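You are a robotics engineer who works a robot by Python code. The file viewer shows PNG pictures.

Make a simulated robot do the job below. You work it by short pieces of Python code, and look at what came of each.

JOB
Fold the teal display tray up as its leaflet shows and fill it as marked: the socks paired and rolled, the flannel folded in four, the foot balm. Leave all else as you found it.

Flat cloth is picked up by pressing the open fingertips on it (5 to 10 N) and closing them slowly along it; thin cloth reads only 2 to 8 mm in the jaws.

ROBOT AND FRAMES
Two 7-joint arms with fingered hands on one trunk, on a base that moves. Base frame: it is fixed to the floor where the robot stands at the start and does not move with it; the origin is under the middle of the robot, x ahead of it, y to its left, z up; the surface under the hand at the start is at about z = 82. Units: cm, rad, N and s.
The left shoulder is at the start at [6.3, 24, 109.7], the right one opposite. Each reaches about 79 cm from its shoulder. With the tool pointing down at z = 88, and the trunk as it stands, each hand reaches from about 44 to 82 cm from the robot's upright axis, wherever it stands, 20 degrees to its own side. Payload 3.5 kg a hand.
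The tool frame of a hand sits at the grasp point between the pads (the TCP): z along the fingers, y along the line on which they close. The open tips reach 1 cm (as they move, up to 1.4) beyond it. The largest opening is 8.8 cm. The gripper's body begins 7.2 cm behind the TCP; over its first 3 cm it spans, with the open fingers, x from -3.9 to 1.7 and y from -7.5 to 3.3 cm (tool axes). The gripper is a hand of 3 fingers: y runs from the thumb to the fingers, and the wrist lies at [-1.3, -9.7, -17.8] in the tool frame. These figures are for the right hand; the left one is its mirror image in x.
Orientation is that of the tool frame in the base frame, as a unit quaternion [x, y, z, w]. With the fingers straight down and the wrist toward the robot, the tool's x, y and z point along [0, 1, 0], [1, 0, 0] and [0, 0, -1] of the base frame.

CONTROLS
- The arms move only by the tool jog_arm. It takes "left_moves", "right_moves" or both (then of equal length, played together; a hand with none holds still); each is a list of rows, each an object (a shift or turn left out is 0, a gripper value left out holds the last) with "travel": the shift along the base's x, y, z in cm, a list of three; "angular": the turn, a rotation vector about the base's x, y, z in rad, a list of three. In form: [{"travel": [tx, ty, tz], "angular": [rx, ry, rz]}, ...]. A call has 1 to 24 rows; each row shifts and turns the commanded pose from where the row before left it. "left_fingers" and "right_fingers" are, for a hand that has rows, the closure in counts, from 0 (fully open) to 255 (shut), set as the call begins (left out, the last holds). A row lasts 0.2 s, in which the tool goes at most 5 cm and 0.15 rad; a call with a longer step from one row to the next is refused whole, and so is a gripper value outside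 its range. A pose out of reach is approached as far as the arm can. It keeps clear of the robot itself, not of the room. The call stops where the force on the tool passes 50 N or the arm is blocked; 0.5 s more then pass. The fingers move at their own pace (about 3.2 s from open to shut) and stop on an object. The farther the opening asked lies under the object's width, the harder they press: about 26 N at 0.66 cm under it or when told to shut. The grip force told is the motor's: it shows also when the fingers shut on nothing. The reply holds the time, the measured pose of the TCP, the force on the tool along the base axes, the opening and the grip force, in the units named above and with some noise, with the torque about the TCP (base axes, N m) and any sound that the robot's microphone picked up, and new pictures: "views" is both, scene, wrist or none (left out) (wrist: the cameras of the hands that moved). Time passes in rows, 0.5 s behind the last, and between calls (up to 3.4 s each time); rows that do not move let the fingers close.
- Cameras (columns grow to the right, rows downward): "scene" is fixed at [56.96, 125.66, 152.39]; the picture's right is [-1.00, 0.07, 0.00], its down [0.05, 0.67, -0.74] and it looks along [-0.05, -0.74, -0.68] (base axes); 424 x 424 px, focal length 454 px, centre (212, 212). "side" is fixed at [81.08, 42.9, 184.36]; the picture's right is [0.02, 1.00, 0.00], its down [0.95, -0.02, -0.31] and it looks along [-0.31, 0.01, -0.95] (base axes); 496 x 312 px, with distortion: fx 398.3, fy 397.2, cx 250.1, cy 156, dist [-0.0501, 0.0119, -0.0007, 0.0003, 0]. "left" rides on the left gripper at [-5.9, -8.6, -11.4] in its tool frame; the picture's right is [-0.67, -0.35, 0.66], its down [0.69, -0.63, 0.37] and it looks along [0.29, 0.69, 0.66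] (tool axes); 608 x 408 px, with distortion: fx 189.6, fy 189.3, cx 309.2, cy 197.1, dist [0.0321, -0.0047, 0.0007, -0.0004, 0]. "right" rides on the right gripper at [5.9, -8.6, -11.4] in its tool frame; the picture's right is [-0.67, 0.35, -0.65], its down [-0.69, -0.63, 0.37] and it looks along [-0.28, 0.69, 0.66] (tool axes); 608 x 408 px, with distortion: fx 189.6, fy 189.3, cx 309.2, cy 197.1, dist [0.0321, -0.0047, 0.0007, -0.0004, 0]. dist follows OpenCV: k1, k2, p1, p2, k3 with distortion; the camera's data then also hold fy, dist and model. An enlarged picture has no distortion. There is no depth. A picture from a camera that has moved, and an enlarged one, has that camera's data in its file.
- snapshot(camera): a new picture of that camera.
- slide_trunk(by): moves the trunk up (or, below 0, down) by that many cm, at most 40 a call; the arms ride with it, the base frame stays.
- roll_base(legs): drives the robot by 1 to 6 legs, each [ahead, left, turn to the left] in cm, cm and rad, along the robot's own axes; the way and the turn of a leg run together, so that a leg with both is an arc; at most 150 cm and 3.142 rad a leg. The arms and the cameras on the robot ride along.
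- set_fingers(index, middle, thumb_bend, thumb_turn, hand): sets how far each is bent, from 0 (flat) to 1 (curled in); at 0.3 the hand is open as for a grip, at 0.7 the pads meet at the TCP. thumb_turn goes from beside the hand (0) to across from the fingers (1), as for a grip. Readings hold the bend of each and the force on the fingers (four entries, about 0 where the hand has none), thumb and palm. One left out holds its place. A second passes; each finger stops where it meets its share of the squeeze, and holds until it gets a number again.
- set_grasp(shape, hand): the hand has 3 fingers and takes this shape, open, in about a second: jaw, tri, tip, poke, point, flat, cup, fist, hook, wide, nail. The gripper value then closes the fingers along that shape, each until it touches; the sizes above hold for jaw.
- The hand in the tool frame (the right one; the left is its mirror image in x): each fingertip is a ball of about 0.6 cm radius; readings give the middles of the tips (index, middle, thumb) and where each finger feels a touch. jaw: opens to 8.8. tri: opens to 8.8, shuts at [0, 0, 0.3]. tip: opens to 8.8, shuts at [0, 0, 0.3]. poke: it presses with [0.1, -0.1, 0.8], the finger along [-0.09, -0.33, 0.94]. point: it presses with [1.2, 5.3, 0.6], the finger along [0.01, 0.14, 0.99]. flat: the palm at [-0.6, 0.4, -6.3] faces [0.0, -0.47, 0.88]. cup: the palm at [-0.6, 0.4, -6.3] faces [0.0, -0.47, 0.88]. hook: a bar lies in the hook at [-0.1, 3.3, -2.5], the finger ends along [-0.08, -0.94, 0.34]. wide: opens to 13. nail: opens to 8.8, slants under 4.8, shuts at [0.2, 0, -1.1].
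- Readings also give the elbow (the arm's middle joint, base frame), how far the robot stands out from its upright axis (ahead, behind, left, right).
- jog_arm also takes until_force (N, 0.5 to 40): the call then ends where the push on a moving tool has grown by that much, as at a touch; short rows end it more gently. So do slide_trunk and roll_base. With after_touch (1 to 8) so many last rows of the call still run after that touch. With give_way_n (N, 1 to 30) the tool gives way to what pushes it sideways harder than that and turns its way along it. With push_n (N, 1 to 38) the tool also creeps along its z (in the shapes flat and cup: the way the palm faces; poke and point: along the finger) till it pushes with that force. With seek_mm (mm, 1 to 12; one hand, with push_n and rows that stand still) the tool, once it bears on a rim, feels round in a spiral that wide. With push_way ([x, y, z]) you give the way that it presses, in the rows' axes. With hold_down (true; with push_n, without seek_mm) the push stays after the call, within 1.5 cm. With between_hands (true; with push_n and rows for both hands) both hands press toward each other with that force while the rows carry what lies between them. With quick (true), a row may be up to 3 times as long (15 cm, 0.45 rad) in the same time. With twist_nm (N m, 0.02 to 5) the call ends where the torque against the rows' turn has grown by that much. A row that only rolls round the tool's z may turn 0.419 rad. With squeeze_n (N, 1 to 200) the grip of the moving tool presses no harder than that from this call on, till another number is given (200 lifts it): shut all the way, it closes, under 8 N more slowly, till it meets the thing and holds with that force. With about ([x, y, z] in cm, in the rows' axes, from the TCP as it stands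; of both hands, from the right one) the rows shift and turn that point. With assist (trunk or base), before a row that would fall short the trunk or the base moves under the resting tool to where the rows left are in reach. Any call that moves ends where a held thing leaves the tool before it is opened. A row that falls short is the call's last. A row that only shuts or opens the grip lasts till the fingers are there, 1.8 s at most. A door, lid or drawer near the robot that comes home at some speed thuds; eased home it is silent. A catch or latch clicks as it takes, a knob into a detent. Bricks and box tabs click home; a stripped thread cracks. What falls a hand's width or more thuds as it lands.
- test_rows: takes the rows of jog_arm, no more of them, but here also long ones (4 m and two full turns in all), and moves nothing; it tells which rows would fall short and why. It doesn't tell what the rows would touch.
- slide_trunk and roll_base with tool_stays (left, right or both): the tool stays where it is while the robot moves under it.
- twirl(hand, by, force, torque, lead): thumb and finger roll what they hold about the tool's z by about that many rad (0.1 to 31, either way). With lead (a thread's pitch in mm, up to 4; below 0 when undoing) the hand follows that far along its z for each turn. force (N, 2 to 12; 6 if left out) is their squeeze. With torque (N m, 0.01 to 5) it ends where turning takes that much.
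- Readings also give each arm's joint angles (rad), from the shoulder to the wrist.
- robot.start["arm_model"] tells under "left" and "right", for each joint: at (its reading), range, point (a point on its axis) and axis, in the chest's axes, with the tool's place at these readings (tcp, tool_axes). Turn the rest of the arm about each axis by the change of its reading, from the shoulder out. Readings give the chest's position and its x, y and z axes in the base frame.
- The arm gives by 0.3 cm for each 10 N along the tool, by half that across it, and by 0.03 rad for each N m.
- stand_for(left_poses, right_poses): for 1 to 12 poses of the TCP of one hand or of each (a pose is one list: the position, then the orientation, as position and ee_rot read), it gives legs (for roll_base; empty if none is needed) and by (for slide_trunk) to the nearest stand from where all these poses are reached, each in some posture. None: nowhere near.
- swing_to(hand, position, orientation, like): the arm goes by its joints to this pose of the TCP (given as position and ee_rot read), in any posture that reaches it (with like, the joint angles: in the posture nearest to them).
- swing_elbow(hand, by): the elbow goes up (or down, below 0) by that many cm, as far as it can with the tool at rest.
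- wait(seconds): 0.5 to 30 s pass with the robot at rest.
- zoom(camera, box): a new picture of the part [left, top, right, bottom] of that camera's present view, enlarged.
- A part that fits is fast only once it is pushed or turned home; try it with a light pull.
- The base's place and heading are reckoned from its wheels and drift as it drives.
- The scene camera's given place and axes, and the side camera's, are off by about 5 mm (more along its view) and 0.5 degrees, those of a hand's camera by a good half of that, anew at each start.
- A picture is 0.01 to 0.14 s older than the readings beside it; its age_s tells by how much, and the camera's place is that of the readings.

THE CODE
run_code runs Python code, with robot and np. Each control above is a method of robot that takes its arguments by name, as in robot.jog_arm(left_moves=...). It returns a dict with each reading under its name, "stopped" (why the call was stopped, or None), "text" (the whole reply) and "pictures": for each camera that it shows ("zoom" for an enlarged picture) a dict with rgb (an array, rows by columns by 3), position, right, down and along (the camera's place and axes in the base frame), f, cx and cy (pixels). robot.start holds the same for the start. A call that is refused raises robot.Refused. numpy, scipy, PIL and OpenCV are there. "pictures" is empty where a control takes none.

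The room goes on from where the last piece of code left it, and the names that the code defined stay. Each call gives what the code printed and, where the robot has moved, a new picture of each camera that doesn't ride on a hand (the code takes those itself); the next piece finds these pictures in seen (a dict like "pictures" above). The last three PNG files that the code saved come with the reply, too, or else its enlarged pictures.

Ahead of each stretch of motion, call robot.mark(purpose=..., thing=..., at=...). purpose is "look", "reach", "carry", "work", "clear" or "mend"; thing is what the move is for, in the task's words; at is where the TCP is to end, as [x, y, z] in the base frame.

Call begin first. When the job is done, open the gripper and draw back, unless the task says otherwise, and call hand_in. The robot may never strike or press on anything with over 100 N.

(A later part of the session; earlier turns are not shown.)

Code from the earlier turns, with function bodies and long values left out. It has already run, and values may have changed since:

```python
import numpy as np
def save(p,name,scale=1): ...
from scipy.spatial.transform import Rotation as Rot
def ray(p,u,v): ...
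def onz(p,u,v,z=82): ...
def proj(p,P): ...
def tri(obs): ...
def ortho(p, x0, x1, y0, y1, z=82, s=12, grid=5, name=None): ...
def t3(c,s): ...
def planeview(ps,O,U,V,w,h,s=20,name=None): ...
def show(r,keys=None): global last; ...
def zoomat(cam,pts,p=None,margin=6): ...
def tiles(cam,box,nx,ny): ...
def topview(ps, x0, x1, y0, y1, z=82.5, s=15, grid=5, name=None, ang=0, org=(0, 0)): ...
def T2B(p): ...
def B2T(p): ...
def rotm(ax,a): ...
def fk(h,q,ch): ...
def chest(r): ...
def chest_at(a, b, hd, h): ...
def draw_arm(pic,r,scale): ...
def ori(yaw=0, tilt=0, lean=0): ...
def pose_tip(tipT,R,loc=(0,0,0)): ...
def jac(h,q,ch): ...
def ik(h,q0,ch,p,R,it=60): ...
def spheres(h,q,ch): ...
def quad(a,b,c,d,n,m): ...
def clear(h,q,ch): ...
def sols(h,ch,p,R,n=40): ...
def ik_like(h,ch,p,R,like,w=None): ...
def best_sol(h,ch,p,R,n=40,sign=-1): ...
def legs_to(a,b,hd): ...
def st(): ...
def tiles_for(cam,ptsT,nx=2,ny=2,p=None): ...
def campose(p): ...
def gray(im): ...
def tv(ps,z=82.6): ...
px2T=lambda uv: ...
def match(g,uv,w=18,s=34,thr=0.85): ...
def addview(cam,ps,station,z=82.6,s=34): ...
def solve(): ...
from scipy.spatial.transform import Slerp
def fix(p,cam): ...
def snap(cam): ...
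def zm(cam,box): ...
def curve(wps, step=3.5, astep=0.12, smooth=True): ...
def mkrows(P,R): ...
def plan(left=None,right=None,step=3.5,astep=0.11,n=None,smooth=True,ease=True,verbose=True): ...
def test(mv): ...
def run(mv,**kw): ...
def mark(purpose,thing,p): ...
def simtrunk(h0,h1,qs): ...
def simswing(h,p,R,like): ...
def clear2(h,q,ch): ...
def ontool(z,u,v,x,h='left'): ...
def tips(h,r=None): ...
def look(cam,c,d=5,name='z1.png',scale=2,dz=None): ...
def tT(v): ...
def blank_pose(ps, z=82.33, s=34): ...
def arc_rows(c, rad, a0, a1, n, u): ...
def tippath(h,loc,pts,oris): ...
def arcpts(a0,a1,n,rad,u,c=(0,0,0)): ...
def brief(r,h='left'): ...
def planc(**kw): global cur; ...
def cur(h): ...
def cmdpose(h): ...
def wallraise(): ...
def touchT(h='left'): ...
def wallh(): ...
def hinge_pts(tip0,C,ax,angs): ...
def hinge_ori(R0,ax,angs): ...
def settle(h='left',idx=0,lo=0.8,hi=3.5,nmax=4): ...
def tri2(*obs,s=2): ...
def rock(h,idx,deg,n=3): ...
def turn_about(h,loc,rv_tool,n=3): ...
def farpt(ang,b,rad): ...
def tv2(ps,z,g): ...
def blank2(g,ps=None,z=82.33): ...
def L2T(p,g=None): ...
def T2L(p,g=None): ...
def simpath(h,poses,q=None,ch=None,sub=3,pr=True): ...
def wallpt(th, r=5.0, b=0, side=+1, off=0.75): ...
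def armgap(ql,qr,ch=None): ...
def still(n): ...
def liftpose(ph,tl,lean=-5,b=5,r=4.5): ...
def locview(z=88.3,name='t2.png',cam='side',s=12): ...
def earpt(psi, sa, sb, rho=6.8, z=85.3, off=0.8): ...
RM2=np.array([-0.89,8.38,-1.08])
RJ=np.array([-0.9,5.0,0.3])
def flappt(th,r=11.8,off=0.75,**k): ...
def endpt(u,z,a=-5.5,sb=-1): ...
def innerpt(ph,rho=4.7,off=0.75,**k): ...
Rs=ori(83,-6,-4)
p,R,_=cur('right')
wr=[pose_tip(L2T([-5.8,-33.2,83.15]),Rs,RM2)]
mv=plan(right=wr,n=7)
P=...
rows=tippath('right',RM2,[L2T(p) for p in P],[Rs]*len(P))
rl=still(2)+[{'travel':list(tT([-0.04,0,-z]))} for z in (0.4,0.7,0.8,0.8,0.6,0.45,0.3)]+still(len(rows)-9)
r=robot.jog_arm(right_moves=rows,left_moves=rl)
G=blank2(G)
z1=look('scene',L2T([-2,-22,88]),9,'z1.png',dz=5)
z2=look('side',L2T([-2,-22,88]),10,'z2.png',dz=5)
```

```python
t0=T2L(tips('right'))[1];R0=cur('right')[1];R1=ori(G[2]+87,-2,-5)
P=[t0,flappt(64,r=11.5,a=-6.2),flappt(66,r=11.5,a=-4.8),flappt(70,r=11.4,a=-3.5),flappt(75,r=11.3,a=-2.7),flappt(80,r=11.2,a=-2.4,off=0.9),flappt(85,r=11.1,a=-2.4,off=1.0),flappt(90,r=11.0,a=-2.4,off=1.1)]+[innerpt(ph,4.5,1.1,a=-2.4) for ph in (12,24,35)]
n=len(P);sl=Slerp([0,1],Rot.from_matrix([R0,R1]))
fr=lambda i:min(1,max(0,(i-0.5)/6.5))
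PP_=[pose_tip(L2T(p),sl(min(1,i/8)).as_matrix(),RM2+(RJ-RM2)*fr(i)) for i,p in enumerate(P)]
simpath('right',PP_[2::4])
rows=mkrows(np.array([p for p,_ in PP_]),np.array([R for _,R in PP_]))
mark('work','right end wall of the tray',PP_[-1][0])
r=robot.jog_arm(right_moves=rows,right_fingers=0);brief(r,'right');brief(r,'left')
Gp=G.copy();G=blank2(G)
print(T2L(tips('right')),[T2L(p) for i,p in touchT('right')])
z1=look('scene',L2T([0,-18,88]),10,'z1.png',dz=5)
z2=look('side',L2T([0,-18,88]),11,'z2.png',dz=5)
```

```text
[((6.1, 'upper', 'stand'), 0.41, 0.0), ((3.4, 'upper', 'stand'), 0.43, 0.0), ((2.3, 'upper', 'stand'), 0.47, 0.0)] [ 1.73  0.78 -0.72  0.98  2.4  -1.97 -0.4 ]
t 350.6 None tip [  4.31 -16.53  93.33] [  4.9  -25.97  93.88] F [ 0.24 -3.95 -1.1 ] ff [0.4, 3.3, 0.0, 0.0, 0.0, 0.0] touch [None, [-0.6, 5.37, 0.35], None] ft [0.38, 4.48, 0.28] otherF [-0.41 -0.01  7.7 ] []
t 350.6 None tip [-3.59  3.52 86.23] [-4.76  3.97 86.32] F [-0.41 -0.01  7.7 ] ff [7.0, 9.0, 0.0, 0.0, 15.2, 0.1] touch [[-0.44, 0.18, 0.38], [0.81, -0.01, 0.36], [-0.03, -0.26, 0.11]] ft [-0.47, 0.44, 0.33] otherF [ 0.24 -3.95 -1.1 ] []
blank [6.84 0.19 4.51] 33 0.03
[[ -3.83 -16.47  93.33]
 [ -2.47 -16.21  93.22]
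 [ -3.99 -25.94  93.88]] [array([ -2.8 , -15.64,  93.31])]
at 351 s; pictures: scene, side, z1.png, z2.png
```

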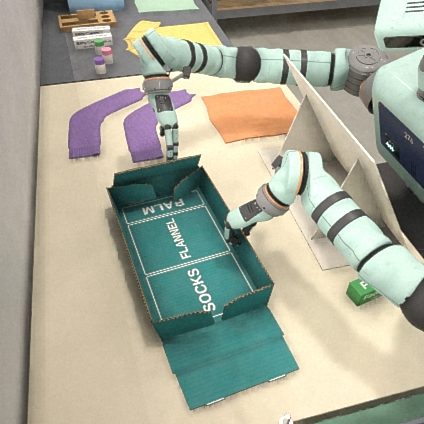

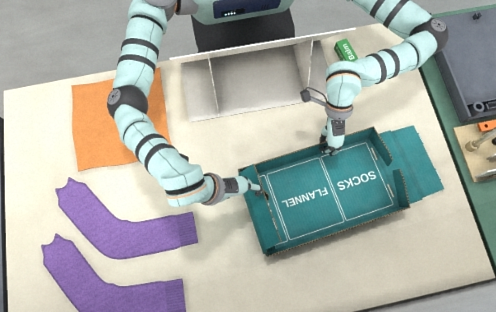

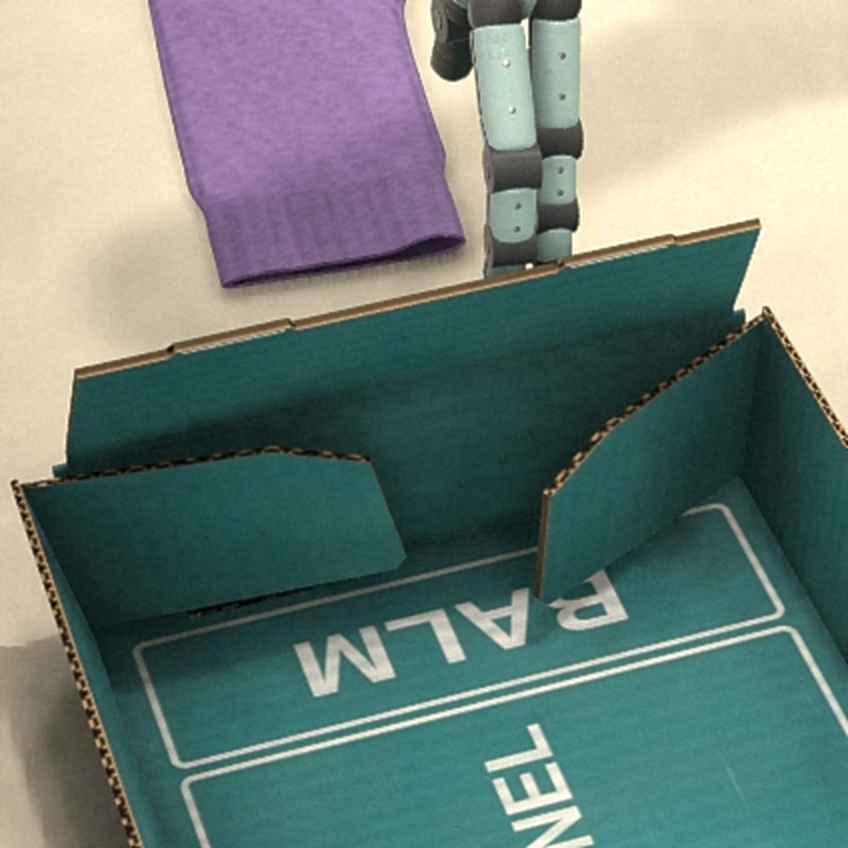

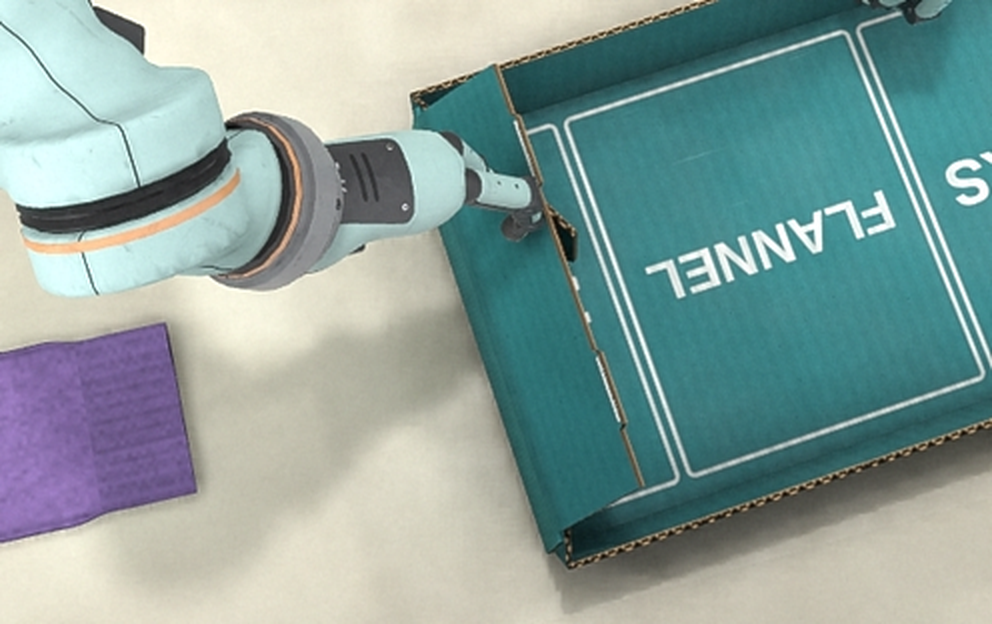

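```python
for nm,a_,b_ in [('outer top far',(54,468),(548,549)),('inner tip far',(77,372),(643,484)),('inner tip near',(759,222),(497,66)),('far wall corner',(15,483),(570,567)),('near wall corner',(767,310),(413,93)),('near ear tip top',(545,493),(573,228))]:
    t=tri2((z1,*a_),(z2,*b_));print(nm,T2L(t[0]),t[1])
for nm,px in [('near ear tip bottom',(540,598)),('far ear tip bottom',(400,566))]:
    for zz in (82.8,83.5,84.2):
        print(nm,zz,T2L(B2T(onz(z1,px[0]/2,px[1]/2,zz))))
w=snap('right');save(w,'w.png',2)
```

```text
outer top far [ 10.53 -18.72  88.  ] [0.12, 0.12]
inner tip far [  9.75 -14.51  94.35] [0.0, 0.0]
inner tip near [ -9.26 -14.58  94.3 ] [0.06, 0.06]
far wall corner [ 11.64 -18.07  88.3 ] [0.04, 0.04]
near wall corner [-10.81 -18.11  88.39] [0.03, 0.03]
near ear tip top [ -2.44 -13.05  87.81] [0.14, 0.14]
near ear tip bottom 82.8 [ -2.27 -14.28  82.8 ]
near ear tip bottom 83.5 [ -2.07 -13.52  83.5 ]
near ear tip bottom 84.2 [ -1.87 -12.76  84.2 ]
far ear tip bottom 82.8 [  1.18 -17.09  82.8 ]
far ear tip bottom 83.5 [  1.34 -16.3   83.5 ]
far ear tip bottom 84.2 [  1.51 -15.51  84.2 ]
at 351 s; pictures: w.png
```

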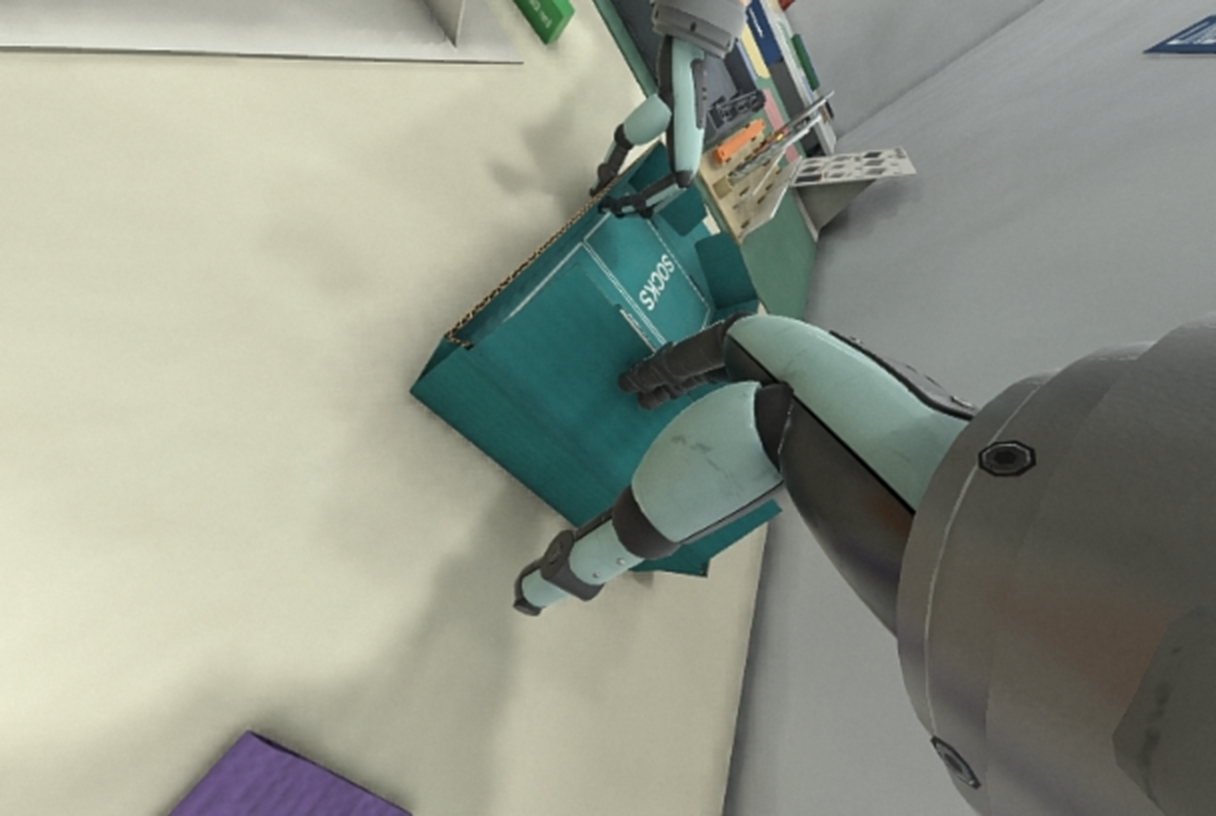

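```python
t0=T2L(tips('right'))[1];R1=cur('right')[1];loc=np.array(last['right_fingertips'][1]);print(loc)
P=[t0]
for s in np.linspace(0,1,8)[1:]:
    al=np.radians(26+50*s);c=np.array([-0.6*s,6.4+0.2*s]);rr_=5.1-0.15*s
    P.append(endpt(c[0]+rr_*np.sin(al),c[1]+rr_*np.cos(al),a=-2.4))
rows=tippath('right',loc,[L2T(p) for p in P],[R1]*len(P))
mark('work','right inner wall of the tray',pose_tip(L2T(P[-1]),R1,loc)[0])
r=robot.jog_arm(right_moves=rows);brief(r,'right');brief(r,'left')
print(T2L(tips('right')),P[-1],[T2L(p) for i,p in touchT('right')])
z1=look('scene',L2T([0,-17,86]),10,'z1.png',dz=4)
z2=look('side',L2T([0,-17,88]),11,'z2.png',dz=3)
```

```text
[-0.95  4.82  0.5 ]
t 353.0 None tip [  3.96 -13.96  90.4 ] [  4.77 -23.86  90.79] F [ 0.5  -0.52  2.9 ] ff [0.0, 4.0, 0.1, 0.1, 0.0, 0.1] touch [None, [-0.58, 5.53, 0.9], None] ft [0.54, 4.94, 0.19] otherF [ 0.76 -1.19  7.  ] []
t 353.0 None tip [-3.67  3.43 86.33] [-4.76  4.   86.33] F [ 0.76 -1.19  7.  ] ff [7.7, 9.8, 0.1, 0.1, 15.4, 0.0] touch [[-0.6, 0.03, 0.28], [1.29, -0.05, 0.48], [0.02, -0.29, 0.13]] ft [-0.61, 0.36, 0.27] otherF [ 0.5  -0.52  2.9 ] []
[[ -3.98 -13.88  90.4 ]
 [ -2.56 -13.82  90.36]
 [ -3.95 -23.82  90.79]] [ -2.4  -14.25  90.  ] [array([ -2.77, -13.37,  89.77])]
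at 354 s; pictures: scene, side, z1.png, z2.png
```

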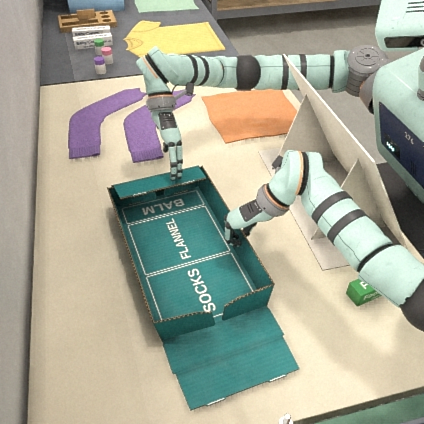

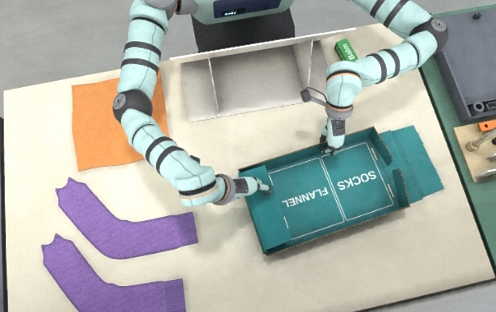

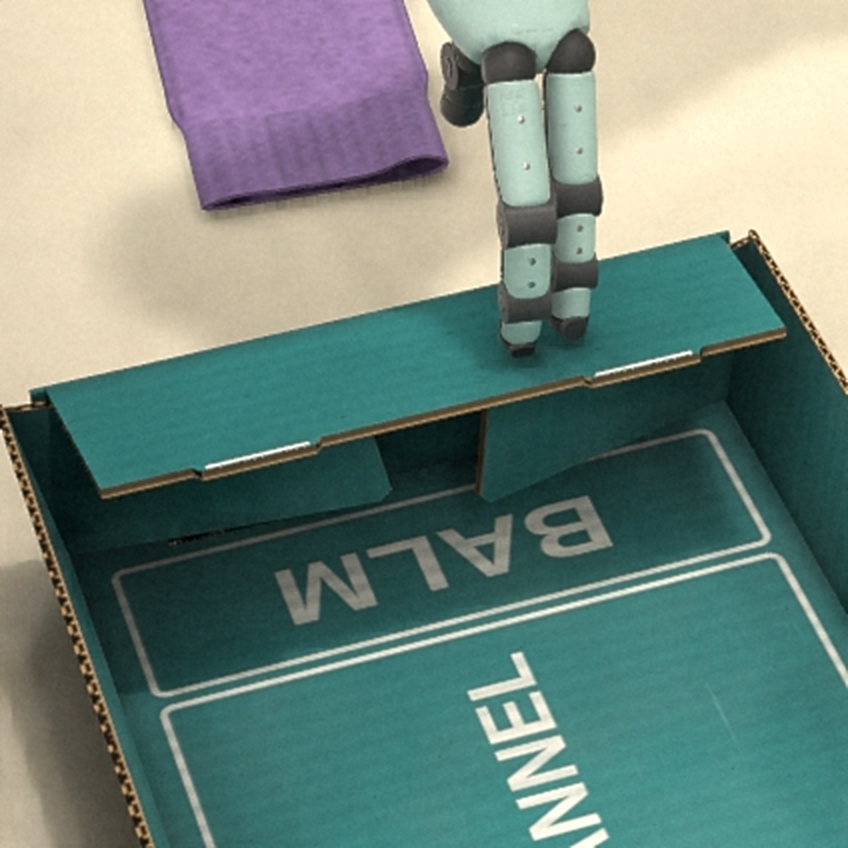

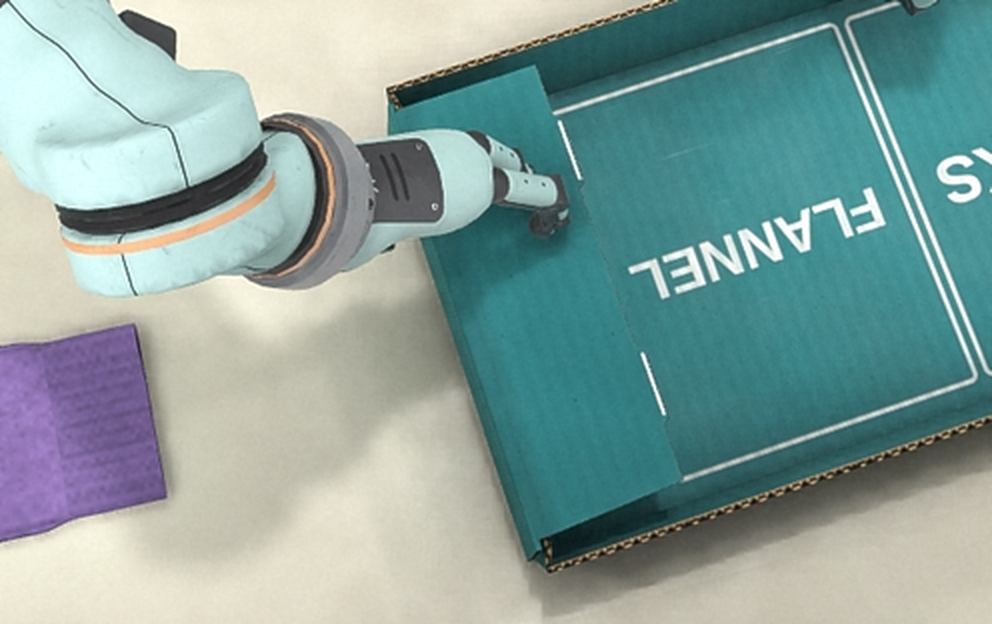

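```python
for nm,px,zz in [('near ear tip bottom',(484,498),83.6),('far ear tip bottom',(388,494),84.2)]:
    print(nm,zz,T2L(B2T(onz(z1,px[0]/2,px[1]/2,zz))))
for nm,a_,b_ in [('outer top far',(31,391),(528,560)),('inner tip far',(103,494),(681,481)),('inner tip near',(785,330),(538,66))]:
    t=tri2((z1,*a_),(z2,*b_));print(nm,T2L(t[0]),t[1])
loc=np.array(last['right_fingertips'][1])
P=[T2L(tips('right'))[1]]
for s in np.linspace(0,1,7)[1:]:
    al=np.radians(73+37*s);c=np.array([-0.3-0.15*s,6.7-0.1*s]);rr_=5.15-0.4*s
    P.append(endpt(c[0]+rr_*np.sin(al),c[1]+rr_*np.cos(al),a=-2.5))
rows=tippath('right',loc,[L2T(p) for p in P],[R1]*len(P))
mark('work','right inner wall of the tray',pose_tip(L2T(P[-1]),R1,loc)[0])
r=robot.jog_arm(right_moves=rows,until_force=12);brief(r,'right');brief(r,'left')
print(T2L(tips('right')),P[-1],[T2L(p) for i,p in touchT('right')])
z1=look('scene',L2T([0,-17,86]),10,'z1.png',dz=4)
z2=look('side',L2T([0,-17,88]),11,'z2.png',dz=3)
```

```text
near ear tip bottom 83.6 [ -1.31 -14.89  83.6 ]
far ear tip bottom 84.2 [  1.38 -15.35  84.2 ]
outer top far [ 10.62 -18.75  88.03] [0.19, 0.19]
inner tip far [  9.78 -11.68  89.81] [0.05, 0.05]
inner tip near [ -9.31 -11.57  90.04] [0.04, 0.04]
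t 355.7 None tip [  4.09 -14.23  87.37] [  4.9  -24.33  87.74] F [-2.41  2.49  4.8 ] ff [1.3, 5.8, 0.0, 0.0, 0.0, 0.1] touch [[0.49, 4.86, 0.67], [-0.66, 5.26, 0.9], None] ft [0.5, 5.13, 0.22] otherF [ 4.18 -2.37  7.2 ] []
t 355.7 None tip [-3.46  3.44 86.33] [-4.61  4.04 86.35] F [ 4.18 -2.37  7.2 ] ff [9.4, 9.1, 0.1, 0.1, 14.0, 0.0] touch [[-0.58, 0.23, 0.24], [1.19, -0.06, 0.38], [-0.05, -0.22, 0.06]] ft [-0.6, 0.51, 0.29] otherF [-2.41  2.49  4.8 ] []
[[ -3.87 -14.16  87.37]
 [ -2.51 -14.29  87.37]
 [ -3.85 -24.29  87.74]] [ -2.5  -14.44  87.18] [array([ -3.83, -14.45,  86.93]), array([ -2.65, -14.11,  86.8 ])]
at 356 s; pictures: scene, side, z1.png, z2.png
```

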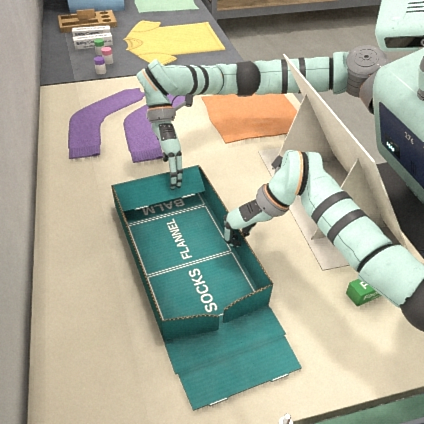

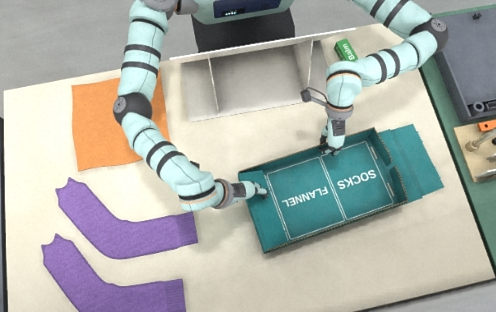

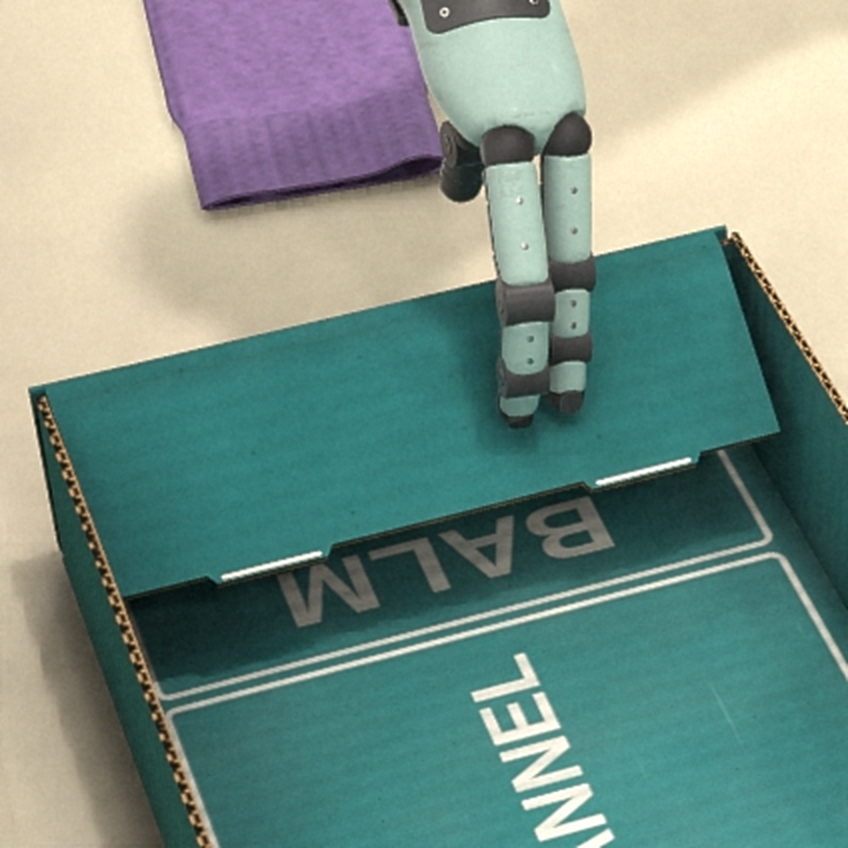

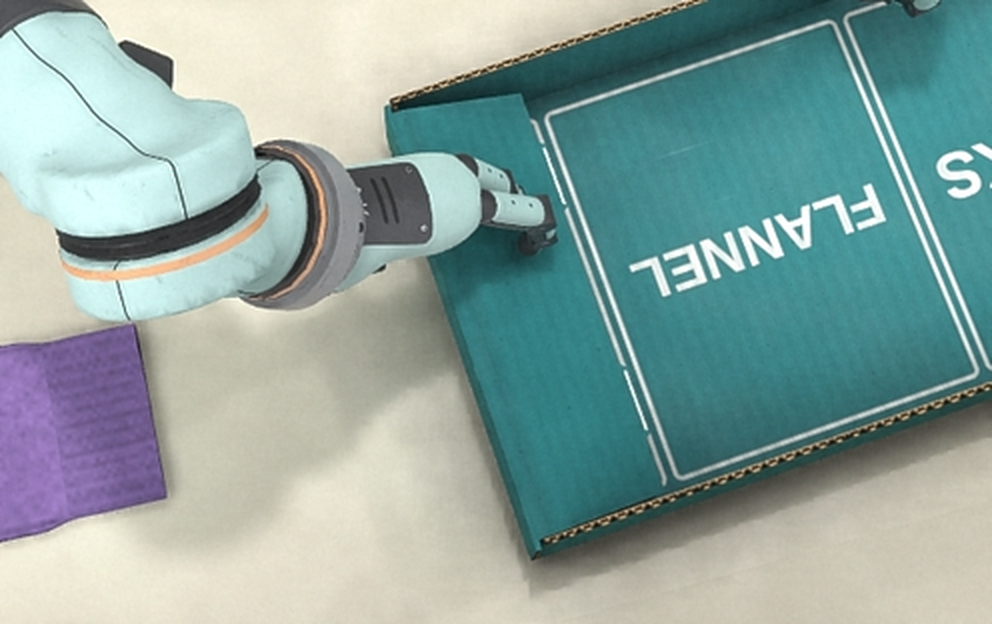

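```python
R2=ori(G[2]+91,0,-4);sl=Slerp([0,1],Rot.from_matrix([R1,R2]))
c0=T2L(B2T(cmdpose('right')[0]));print(c0,T2L(B2T(cur('right')[0])))
u0=c0[1]+18.45;z0=c0[2]-82.2
I=np.arange(0,17);h=np.maximum(5-0.27*np.maximum(I-0.3,0),1.1)
uf=np.interp(I,[0,3,9,12,15,16],[u0+5,u0+4.95,3.5,2.35,1.42,1.42]);zf=np.interp(I,[0,2,9,13,16],[z0,z0-0.15,4.0,3.15,3.0])
PP_=[(T2B(L2T(endpt(uf[i]-h[i],zf[i],a=c0[0]+0.6*i/16))),sl(min(1,i/10)).as_matrix()) for i in I]
print(np.round(uf-h,2),np.round(uf-2*h,2))
simpath('right',PP_[8::8])
rows=mkrows(np.array([p for p,_ in PP_]),np.array([R for _,R in PP_]))+still(2)
mark('work','right inner wall of the tray',PP_[-1][0])
r=robot.jog_arm(right_moves=rows,right_fingers=255,squeeze_n=18);brief(r,'right');brief(r,'left');print(r['text'][-600:])
G=blank2(G)
print(T2L(tips('right')),[T2L(p) for i,p in touchT('right')])
z1=look('scene',L2T([0,-17,85]),10,'z1.png',dz=3)
z2=look('side',L2T([0,-17,88]),11,'z2.png',dz=3)
```

```text
[ -3.6  -19.35  87.61] [ -3.64 -19.3   87.76]
[-0.9  -0.72 -0.47 -0.22 -0.04  0.14  0.32  0.49  0.67  0.85  0.74  0.62  0.51  0.47  0.43  0.32  0.32] [-5.9  -5.53 -5.01 -4.49 -4.04 -3.59 -3.15 -2.7  -2.25 -1.8  -1.65 -1.49 -1.33 -1.1  -0.87 -0.78 -0.78]
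[((1.0, 'upper', 'stand'), 0.58, 0.0), ((0.7, 'upper', 'stand'), 0.58, 0.01)] [ 1.6   0.66 -0.7   0.94  2.28 -1.86 -0.57]
t 360.3 None tip [  4.34 -14.12  84.9 ] [  5.42 -19.42  85.02] F [-2.38  1.25  2.8 ] ff [3.0, 0.6, 0.0, 0.0, 0.0, 0.0] touch [[0.47, 3.74, 0.51], [-0.91, 3.7, 0.64], None] ft [0.52, 4.05, 0.31] otherF [ 2.15 -0.48  6.3 ] []
t 360.3 None tip [-3.61  3.44 86.34] [-4.64  4.07 86.31] F [ 2.15 -0.48  6.3 ] ff [9.3, 7.4, 0.1, 0.0, 14.3, 0.1] touch [[-0.6, 0.0, 0.38], [0.99, 0.02, 0.22], [0.03, -0.31, 0.04]] ft [-0.63, 0.38, 0.25] otherF [-2.38  1.25  2.8 ] []
rces: [3.0, 0.6, 0.0, 0.0, 0.0, 0.0]
right_fingertips: [[0.52, 4.05, 0.31], [-0.89, 4.23, 0.26], [-0.03, -1.33, 0.21]]
right_touch: [[0.47, 3.74, 0.51], [-0.91, 3.7, 0.64], -]
right_joint angles: [1.588, 0.672, -0.689, 0.984, 2.285, -1.852, -0.559]
right_elbow: [40.9, 17.9, 96.5]
right joints allow a turn about the tool's z of: [2.793, -0.349]
trunk travel left (down, up): [-10.0, 35.5]
robot x, y, heading: [-6.28, 41.19, 0.185]
stands out: [74.0, 26.0, 49.0, 39.0]
chest position: [0.92, 42.48, 100.77]
chest axes: [[0.9281, 0.174, -0.3291], [-0.1843, 0.9829, -0.0001], [0.3234, 0.0607, 0.9443]]
blank [6.66 0.3  5.09] 28 0.03
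[[ -3.59 -14.16  84.9 ]
 [ -2.19 -13.96  85.04]
 [ -2.99 -19.53  85.02]] [array([ -3.53, -14.47,  84.7 ]), array([ -2.14, -14.49,  84.67])]
at 362 s; pictures: scene, side, z1.png, z2.png
```

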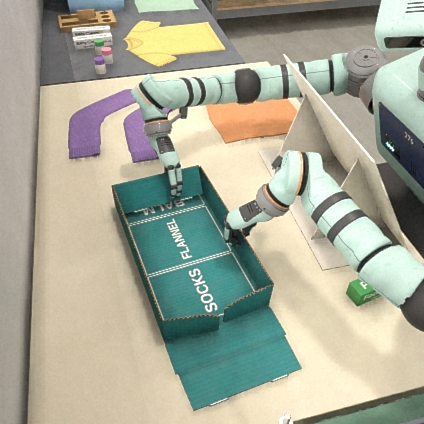

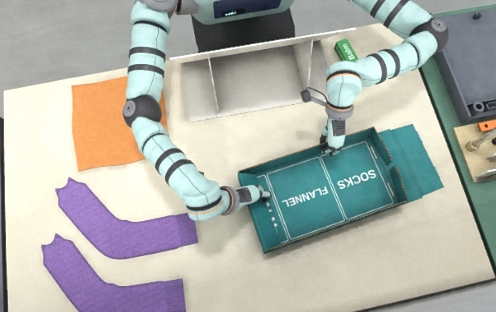

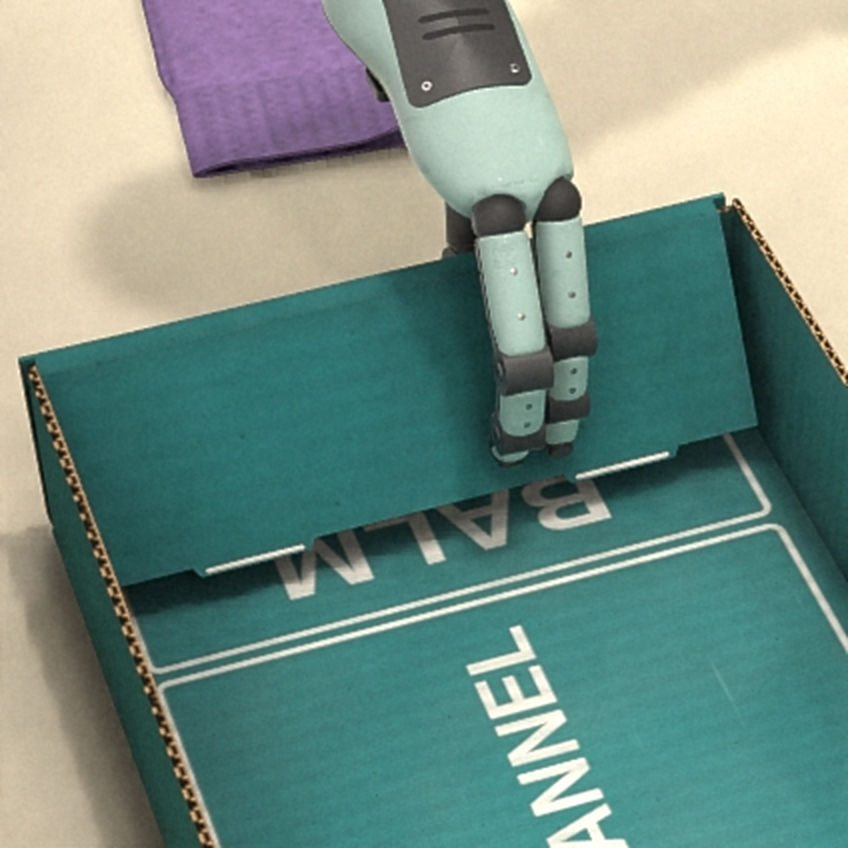

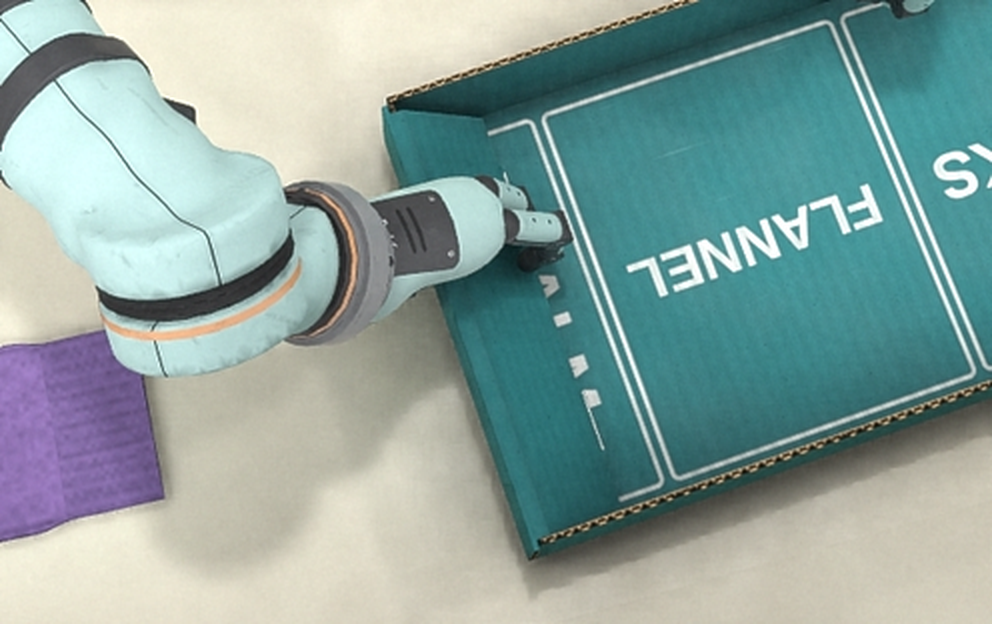

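```python
r=robot.wait(seconds=1.0);brief(r,'right');print(last['right_fingertips'],last['right_grip_width'],[ (k,r[k]) for k in r if 'grip' in k])
print(T2L(tips('right')),[T2L(p) for i,p in touchT('right')])
z1=look('scene',L2T([0,-17,85]),10,'z1.png',dz=3)
```

```text
t 362.5 None tip [  4.38 -14.3   84.79] [  5.34 -19.13  85.08] F [-1.2   2.42  0.1 ] ff [3.3, 0.1, 0.0, 0.1, 0.1, 0.1] touch [[0.4, 3.46, 0.61], None, None] ft [0.52, 3.83, 0.33] otherF [ 2.09 -0.27  6.9 ] []
[[0.52, 3.83, 0.33], [-0.81, 3.91, 0.34], [0.03, -1.07, 0.04]] 4.42 [('left_grip_width', 0.05), ('right_grip_width', 4.42)]
[[ -3.57 -14.34  84.79]
 [ -2.24 -14.25  84.87]
 [ -3.04 -19.24  85.08]] [array([ -3.43, -14.71,  84.52])]
at 362 s; pictures: scene, side, z1.png
```

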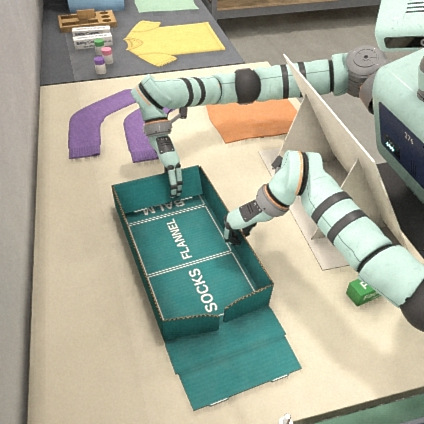

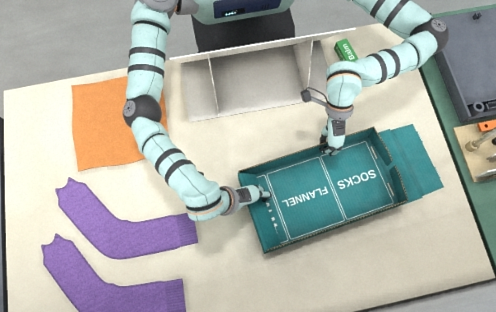

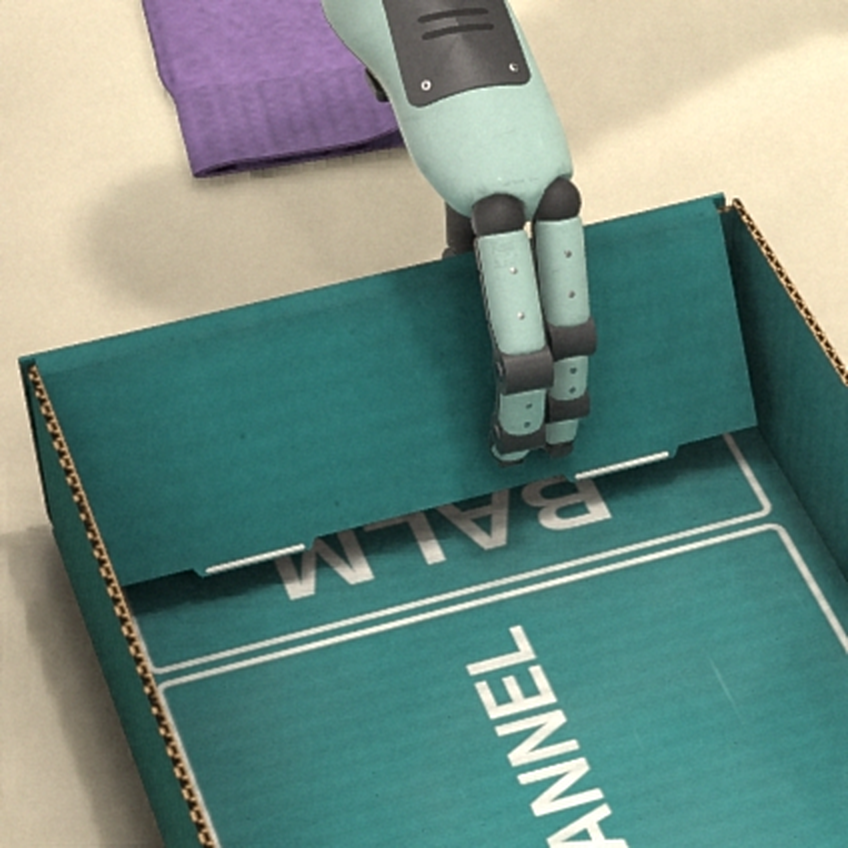

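```python
def tL(v):
    th=np.radians(G[2]);v=np.array(v,float);return tT([v[0]*np.cos(th)-v[1]*np.sin(th),v[0]*np.sin(th)+v[1]*np.cos(th),v[2]])
mark('work','right inner wall of the tray',cur('right')[0]+tL([0,0.4,0]))
r=robot.jog_arm(right_moves=[{'travel':list(tL([0,0.2,0]))}]*2+still(8),right_fingers=255,squeeze_n=18);brief(r,'right');brief(r,'left');print(last['right_fingertips'],last['right_grip_width'])
print(T2L(tips('right')),[T2L(p) for i,p in touchT('right')])
z1=look('scene',L2T([0,-17,85]),10,'z1.png',dz=3)
```

```text
t 365.0 None tip [  4.58 -15.23  84.55] [  5.39 -18.75  84.85] F [ 0.45 -6.66 -0.8 ] ff [3.8, 0.2, 0.0, 0.0, 10.8, 0.0] touch [[0.46, 2.57, 0.49], None, [0.07, -0.24, 0.17]] ft [0.49, 2.89, 0.39] otherF [0.23 3.74 7.7 ] []
t 365.0 None tip [-3.6   3.48 86.33] [-4.63  4.13 86.28] F [0.23 3.74 7.7 ] ff [8.5, 8.0, 0.1, 0.0, 15.2, 0.0] touch [[-0.59, -0.1, 0.29], [0.78, 0.04, 0.35], [0.02, -0.29, 0.1]] ft [-0.63, 0.38, 0.25] otherF [ 0.45 -6.66 -0.8 ] []
[[0.49, 2.89, 0.39], [-0.87, 2.89, 0.33], [0.01, -0.69, 0.12]] 3.22
[[ -3.46 -15.29  84.55]
 [ -2.1  -15.28  84.7 ]
 [ -2.96 -18.87  84.85]] [array([ -3.42, -15.61,  84.45]), array([ -3.02, -18.42,  84.8 ])]
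at 365 s; pictures: scene, side, z1.png
```

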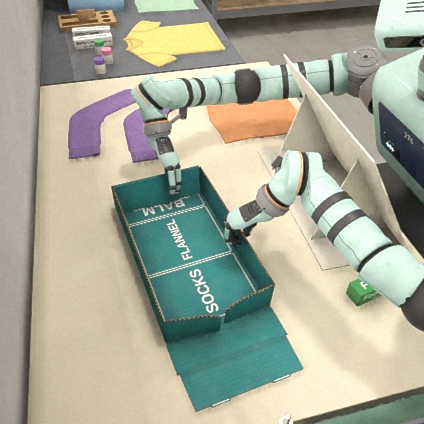

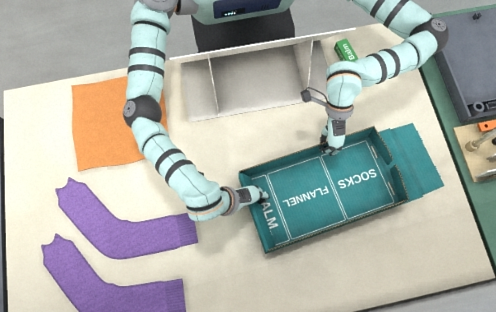

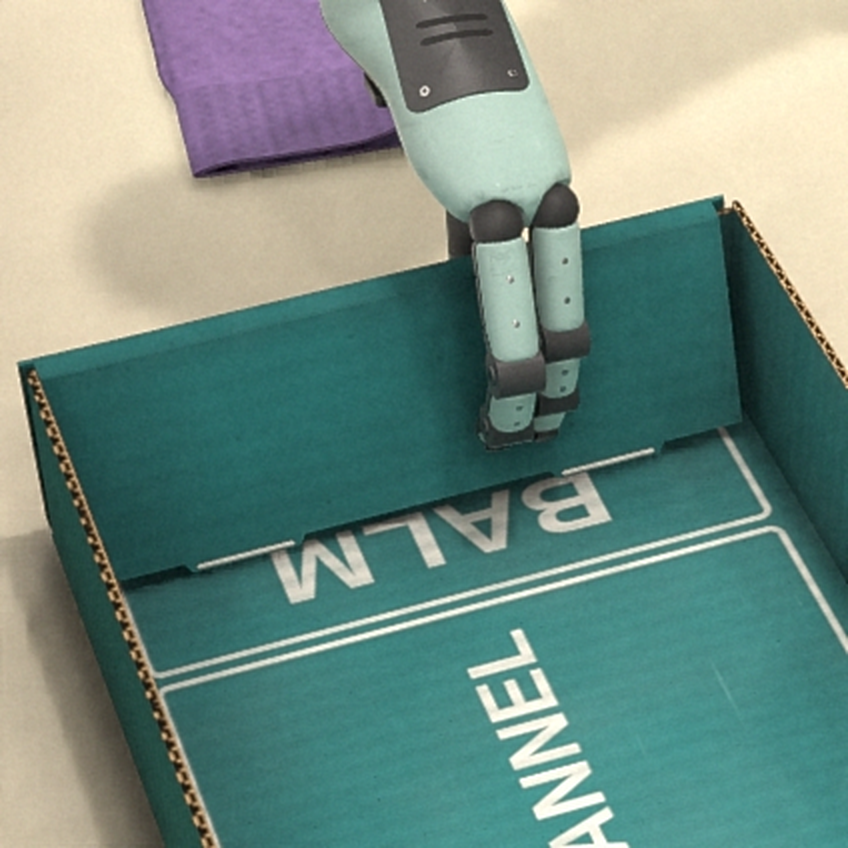

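```python
r=robot.jog_arm(right_moves=[{'travel':list(tL([0,-0.08,0.0]))}]*2+still(14));brief(r,'right');brief(r,'left');print(last['right_fingertips'],last['right_grip_width'],r['text'][:200])
print(T2L(tips('right')),[T2L(p) for i,p in touchT('right')])
z1=look('scene',L2T([0,-17,85]),10,'z1.png',dz=3)
```

```text
t 368.5 None tip [  4.57 -15.52  84.61] [  5.42 -18.58  84.85] F [ 1.7  -6.12 -0.7 ] ff [6.9, 1.6, 0.0, 0.1, 15.4, 0.0] touch [[0.51, 2.43, 0.49], [-0.88, 2.33, 0.34], [0.02, -0.02, 0.11]] ft [0.49, 2.72, 0.33] otherF [-2.29  6.67  7.3 ] []
t 368.5 None tip [-3.7   3.59 86.37] [-4.73  4.04 86.28] F [-2.29  6.67  7.3 ] ff [7.9, 5.4, 0.0, 0.0, 15.3, 0.1] touch [[-0.63, 0.02, 0.29], [0.97, -0.1, 0.28], [0.03, -0.26, 0.12]] ft [-0.61, 0.34, 0.18] otherF [ 1.7  -6.12 -0.7 ] []
[[0.49, 2.72, 0.33], [-0.89, 2.67, 0.16], [-0.07, -0.41, 0.12]] 2.6 t: 368.5
left_position: [47.13, 62.93, 86.46]
left_ee_rot: [0.617, 0.782, -0.076, 0.053]
left_ft_force: [-3.7, 6.0, 7.3]
left_mean force: [-2.78, 5.84, 7.35]
left_wrist_torque: [-0.03, 0.16, -0.32]
le
[[ -3.49 -15.58  84.61]
 [ -2.12 -15.61  84.87]
 [ -2.91 -18.7   84.85]] [array([ -3.49, -15.87,  84.45]), array([ -2.12, -15.95,  84.69]), array([ -3.01, -18.31,  84.86])]
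at 369 s; pictures: scene, side, z1.png
```

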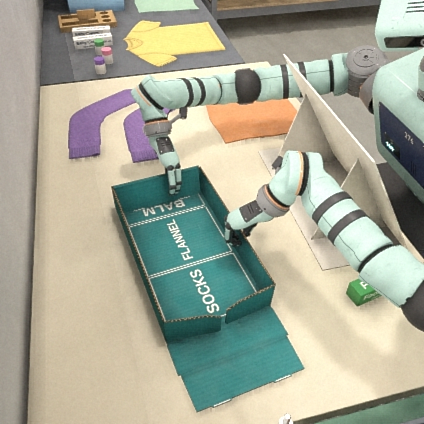

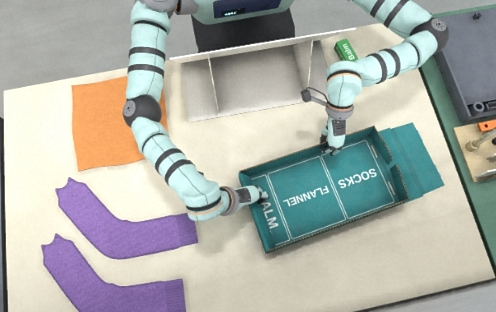

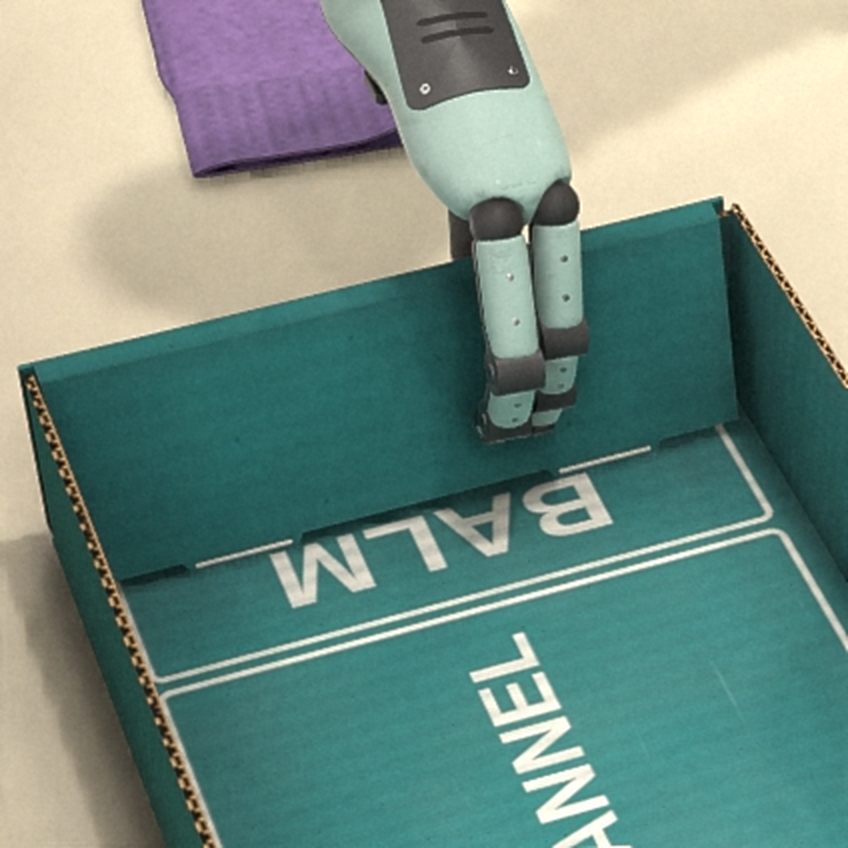

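```python
G=blank2(G)
z1=look('scene',L2T([6,-17,85]),5,'z1.png',dz=3)
z2=look('side',L2T([6,-17,85]),5,'z2.png',dz=3)
w=zoomat('right',T2B(L2T(np.array([[-12,-21,82],[-12,-12,82],[-6,-21,90],[-6,-12,90],[-12,-12,90]],float))),margin=5);save(w,'w.png',2)
```

```text
blank [6.55 0.58 5.61] 37 0.03
at 369 s; pictures: z1.png, z2.png, w.png
```

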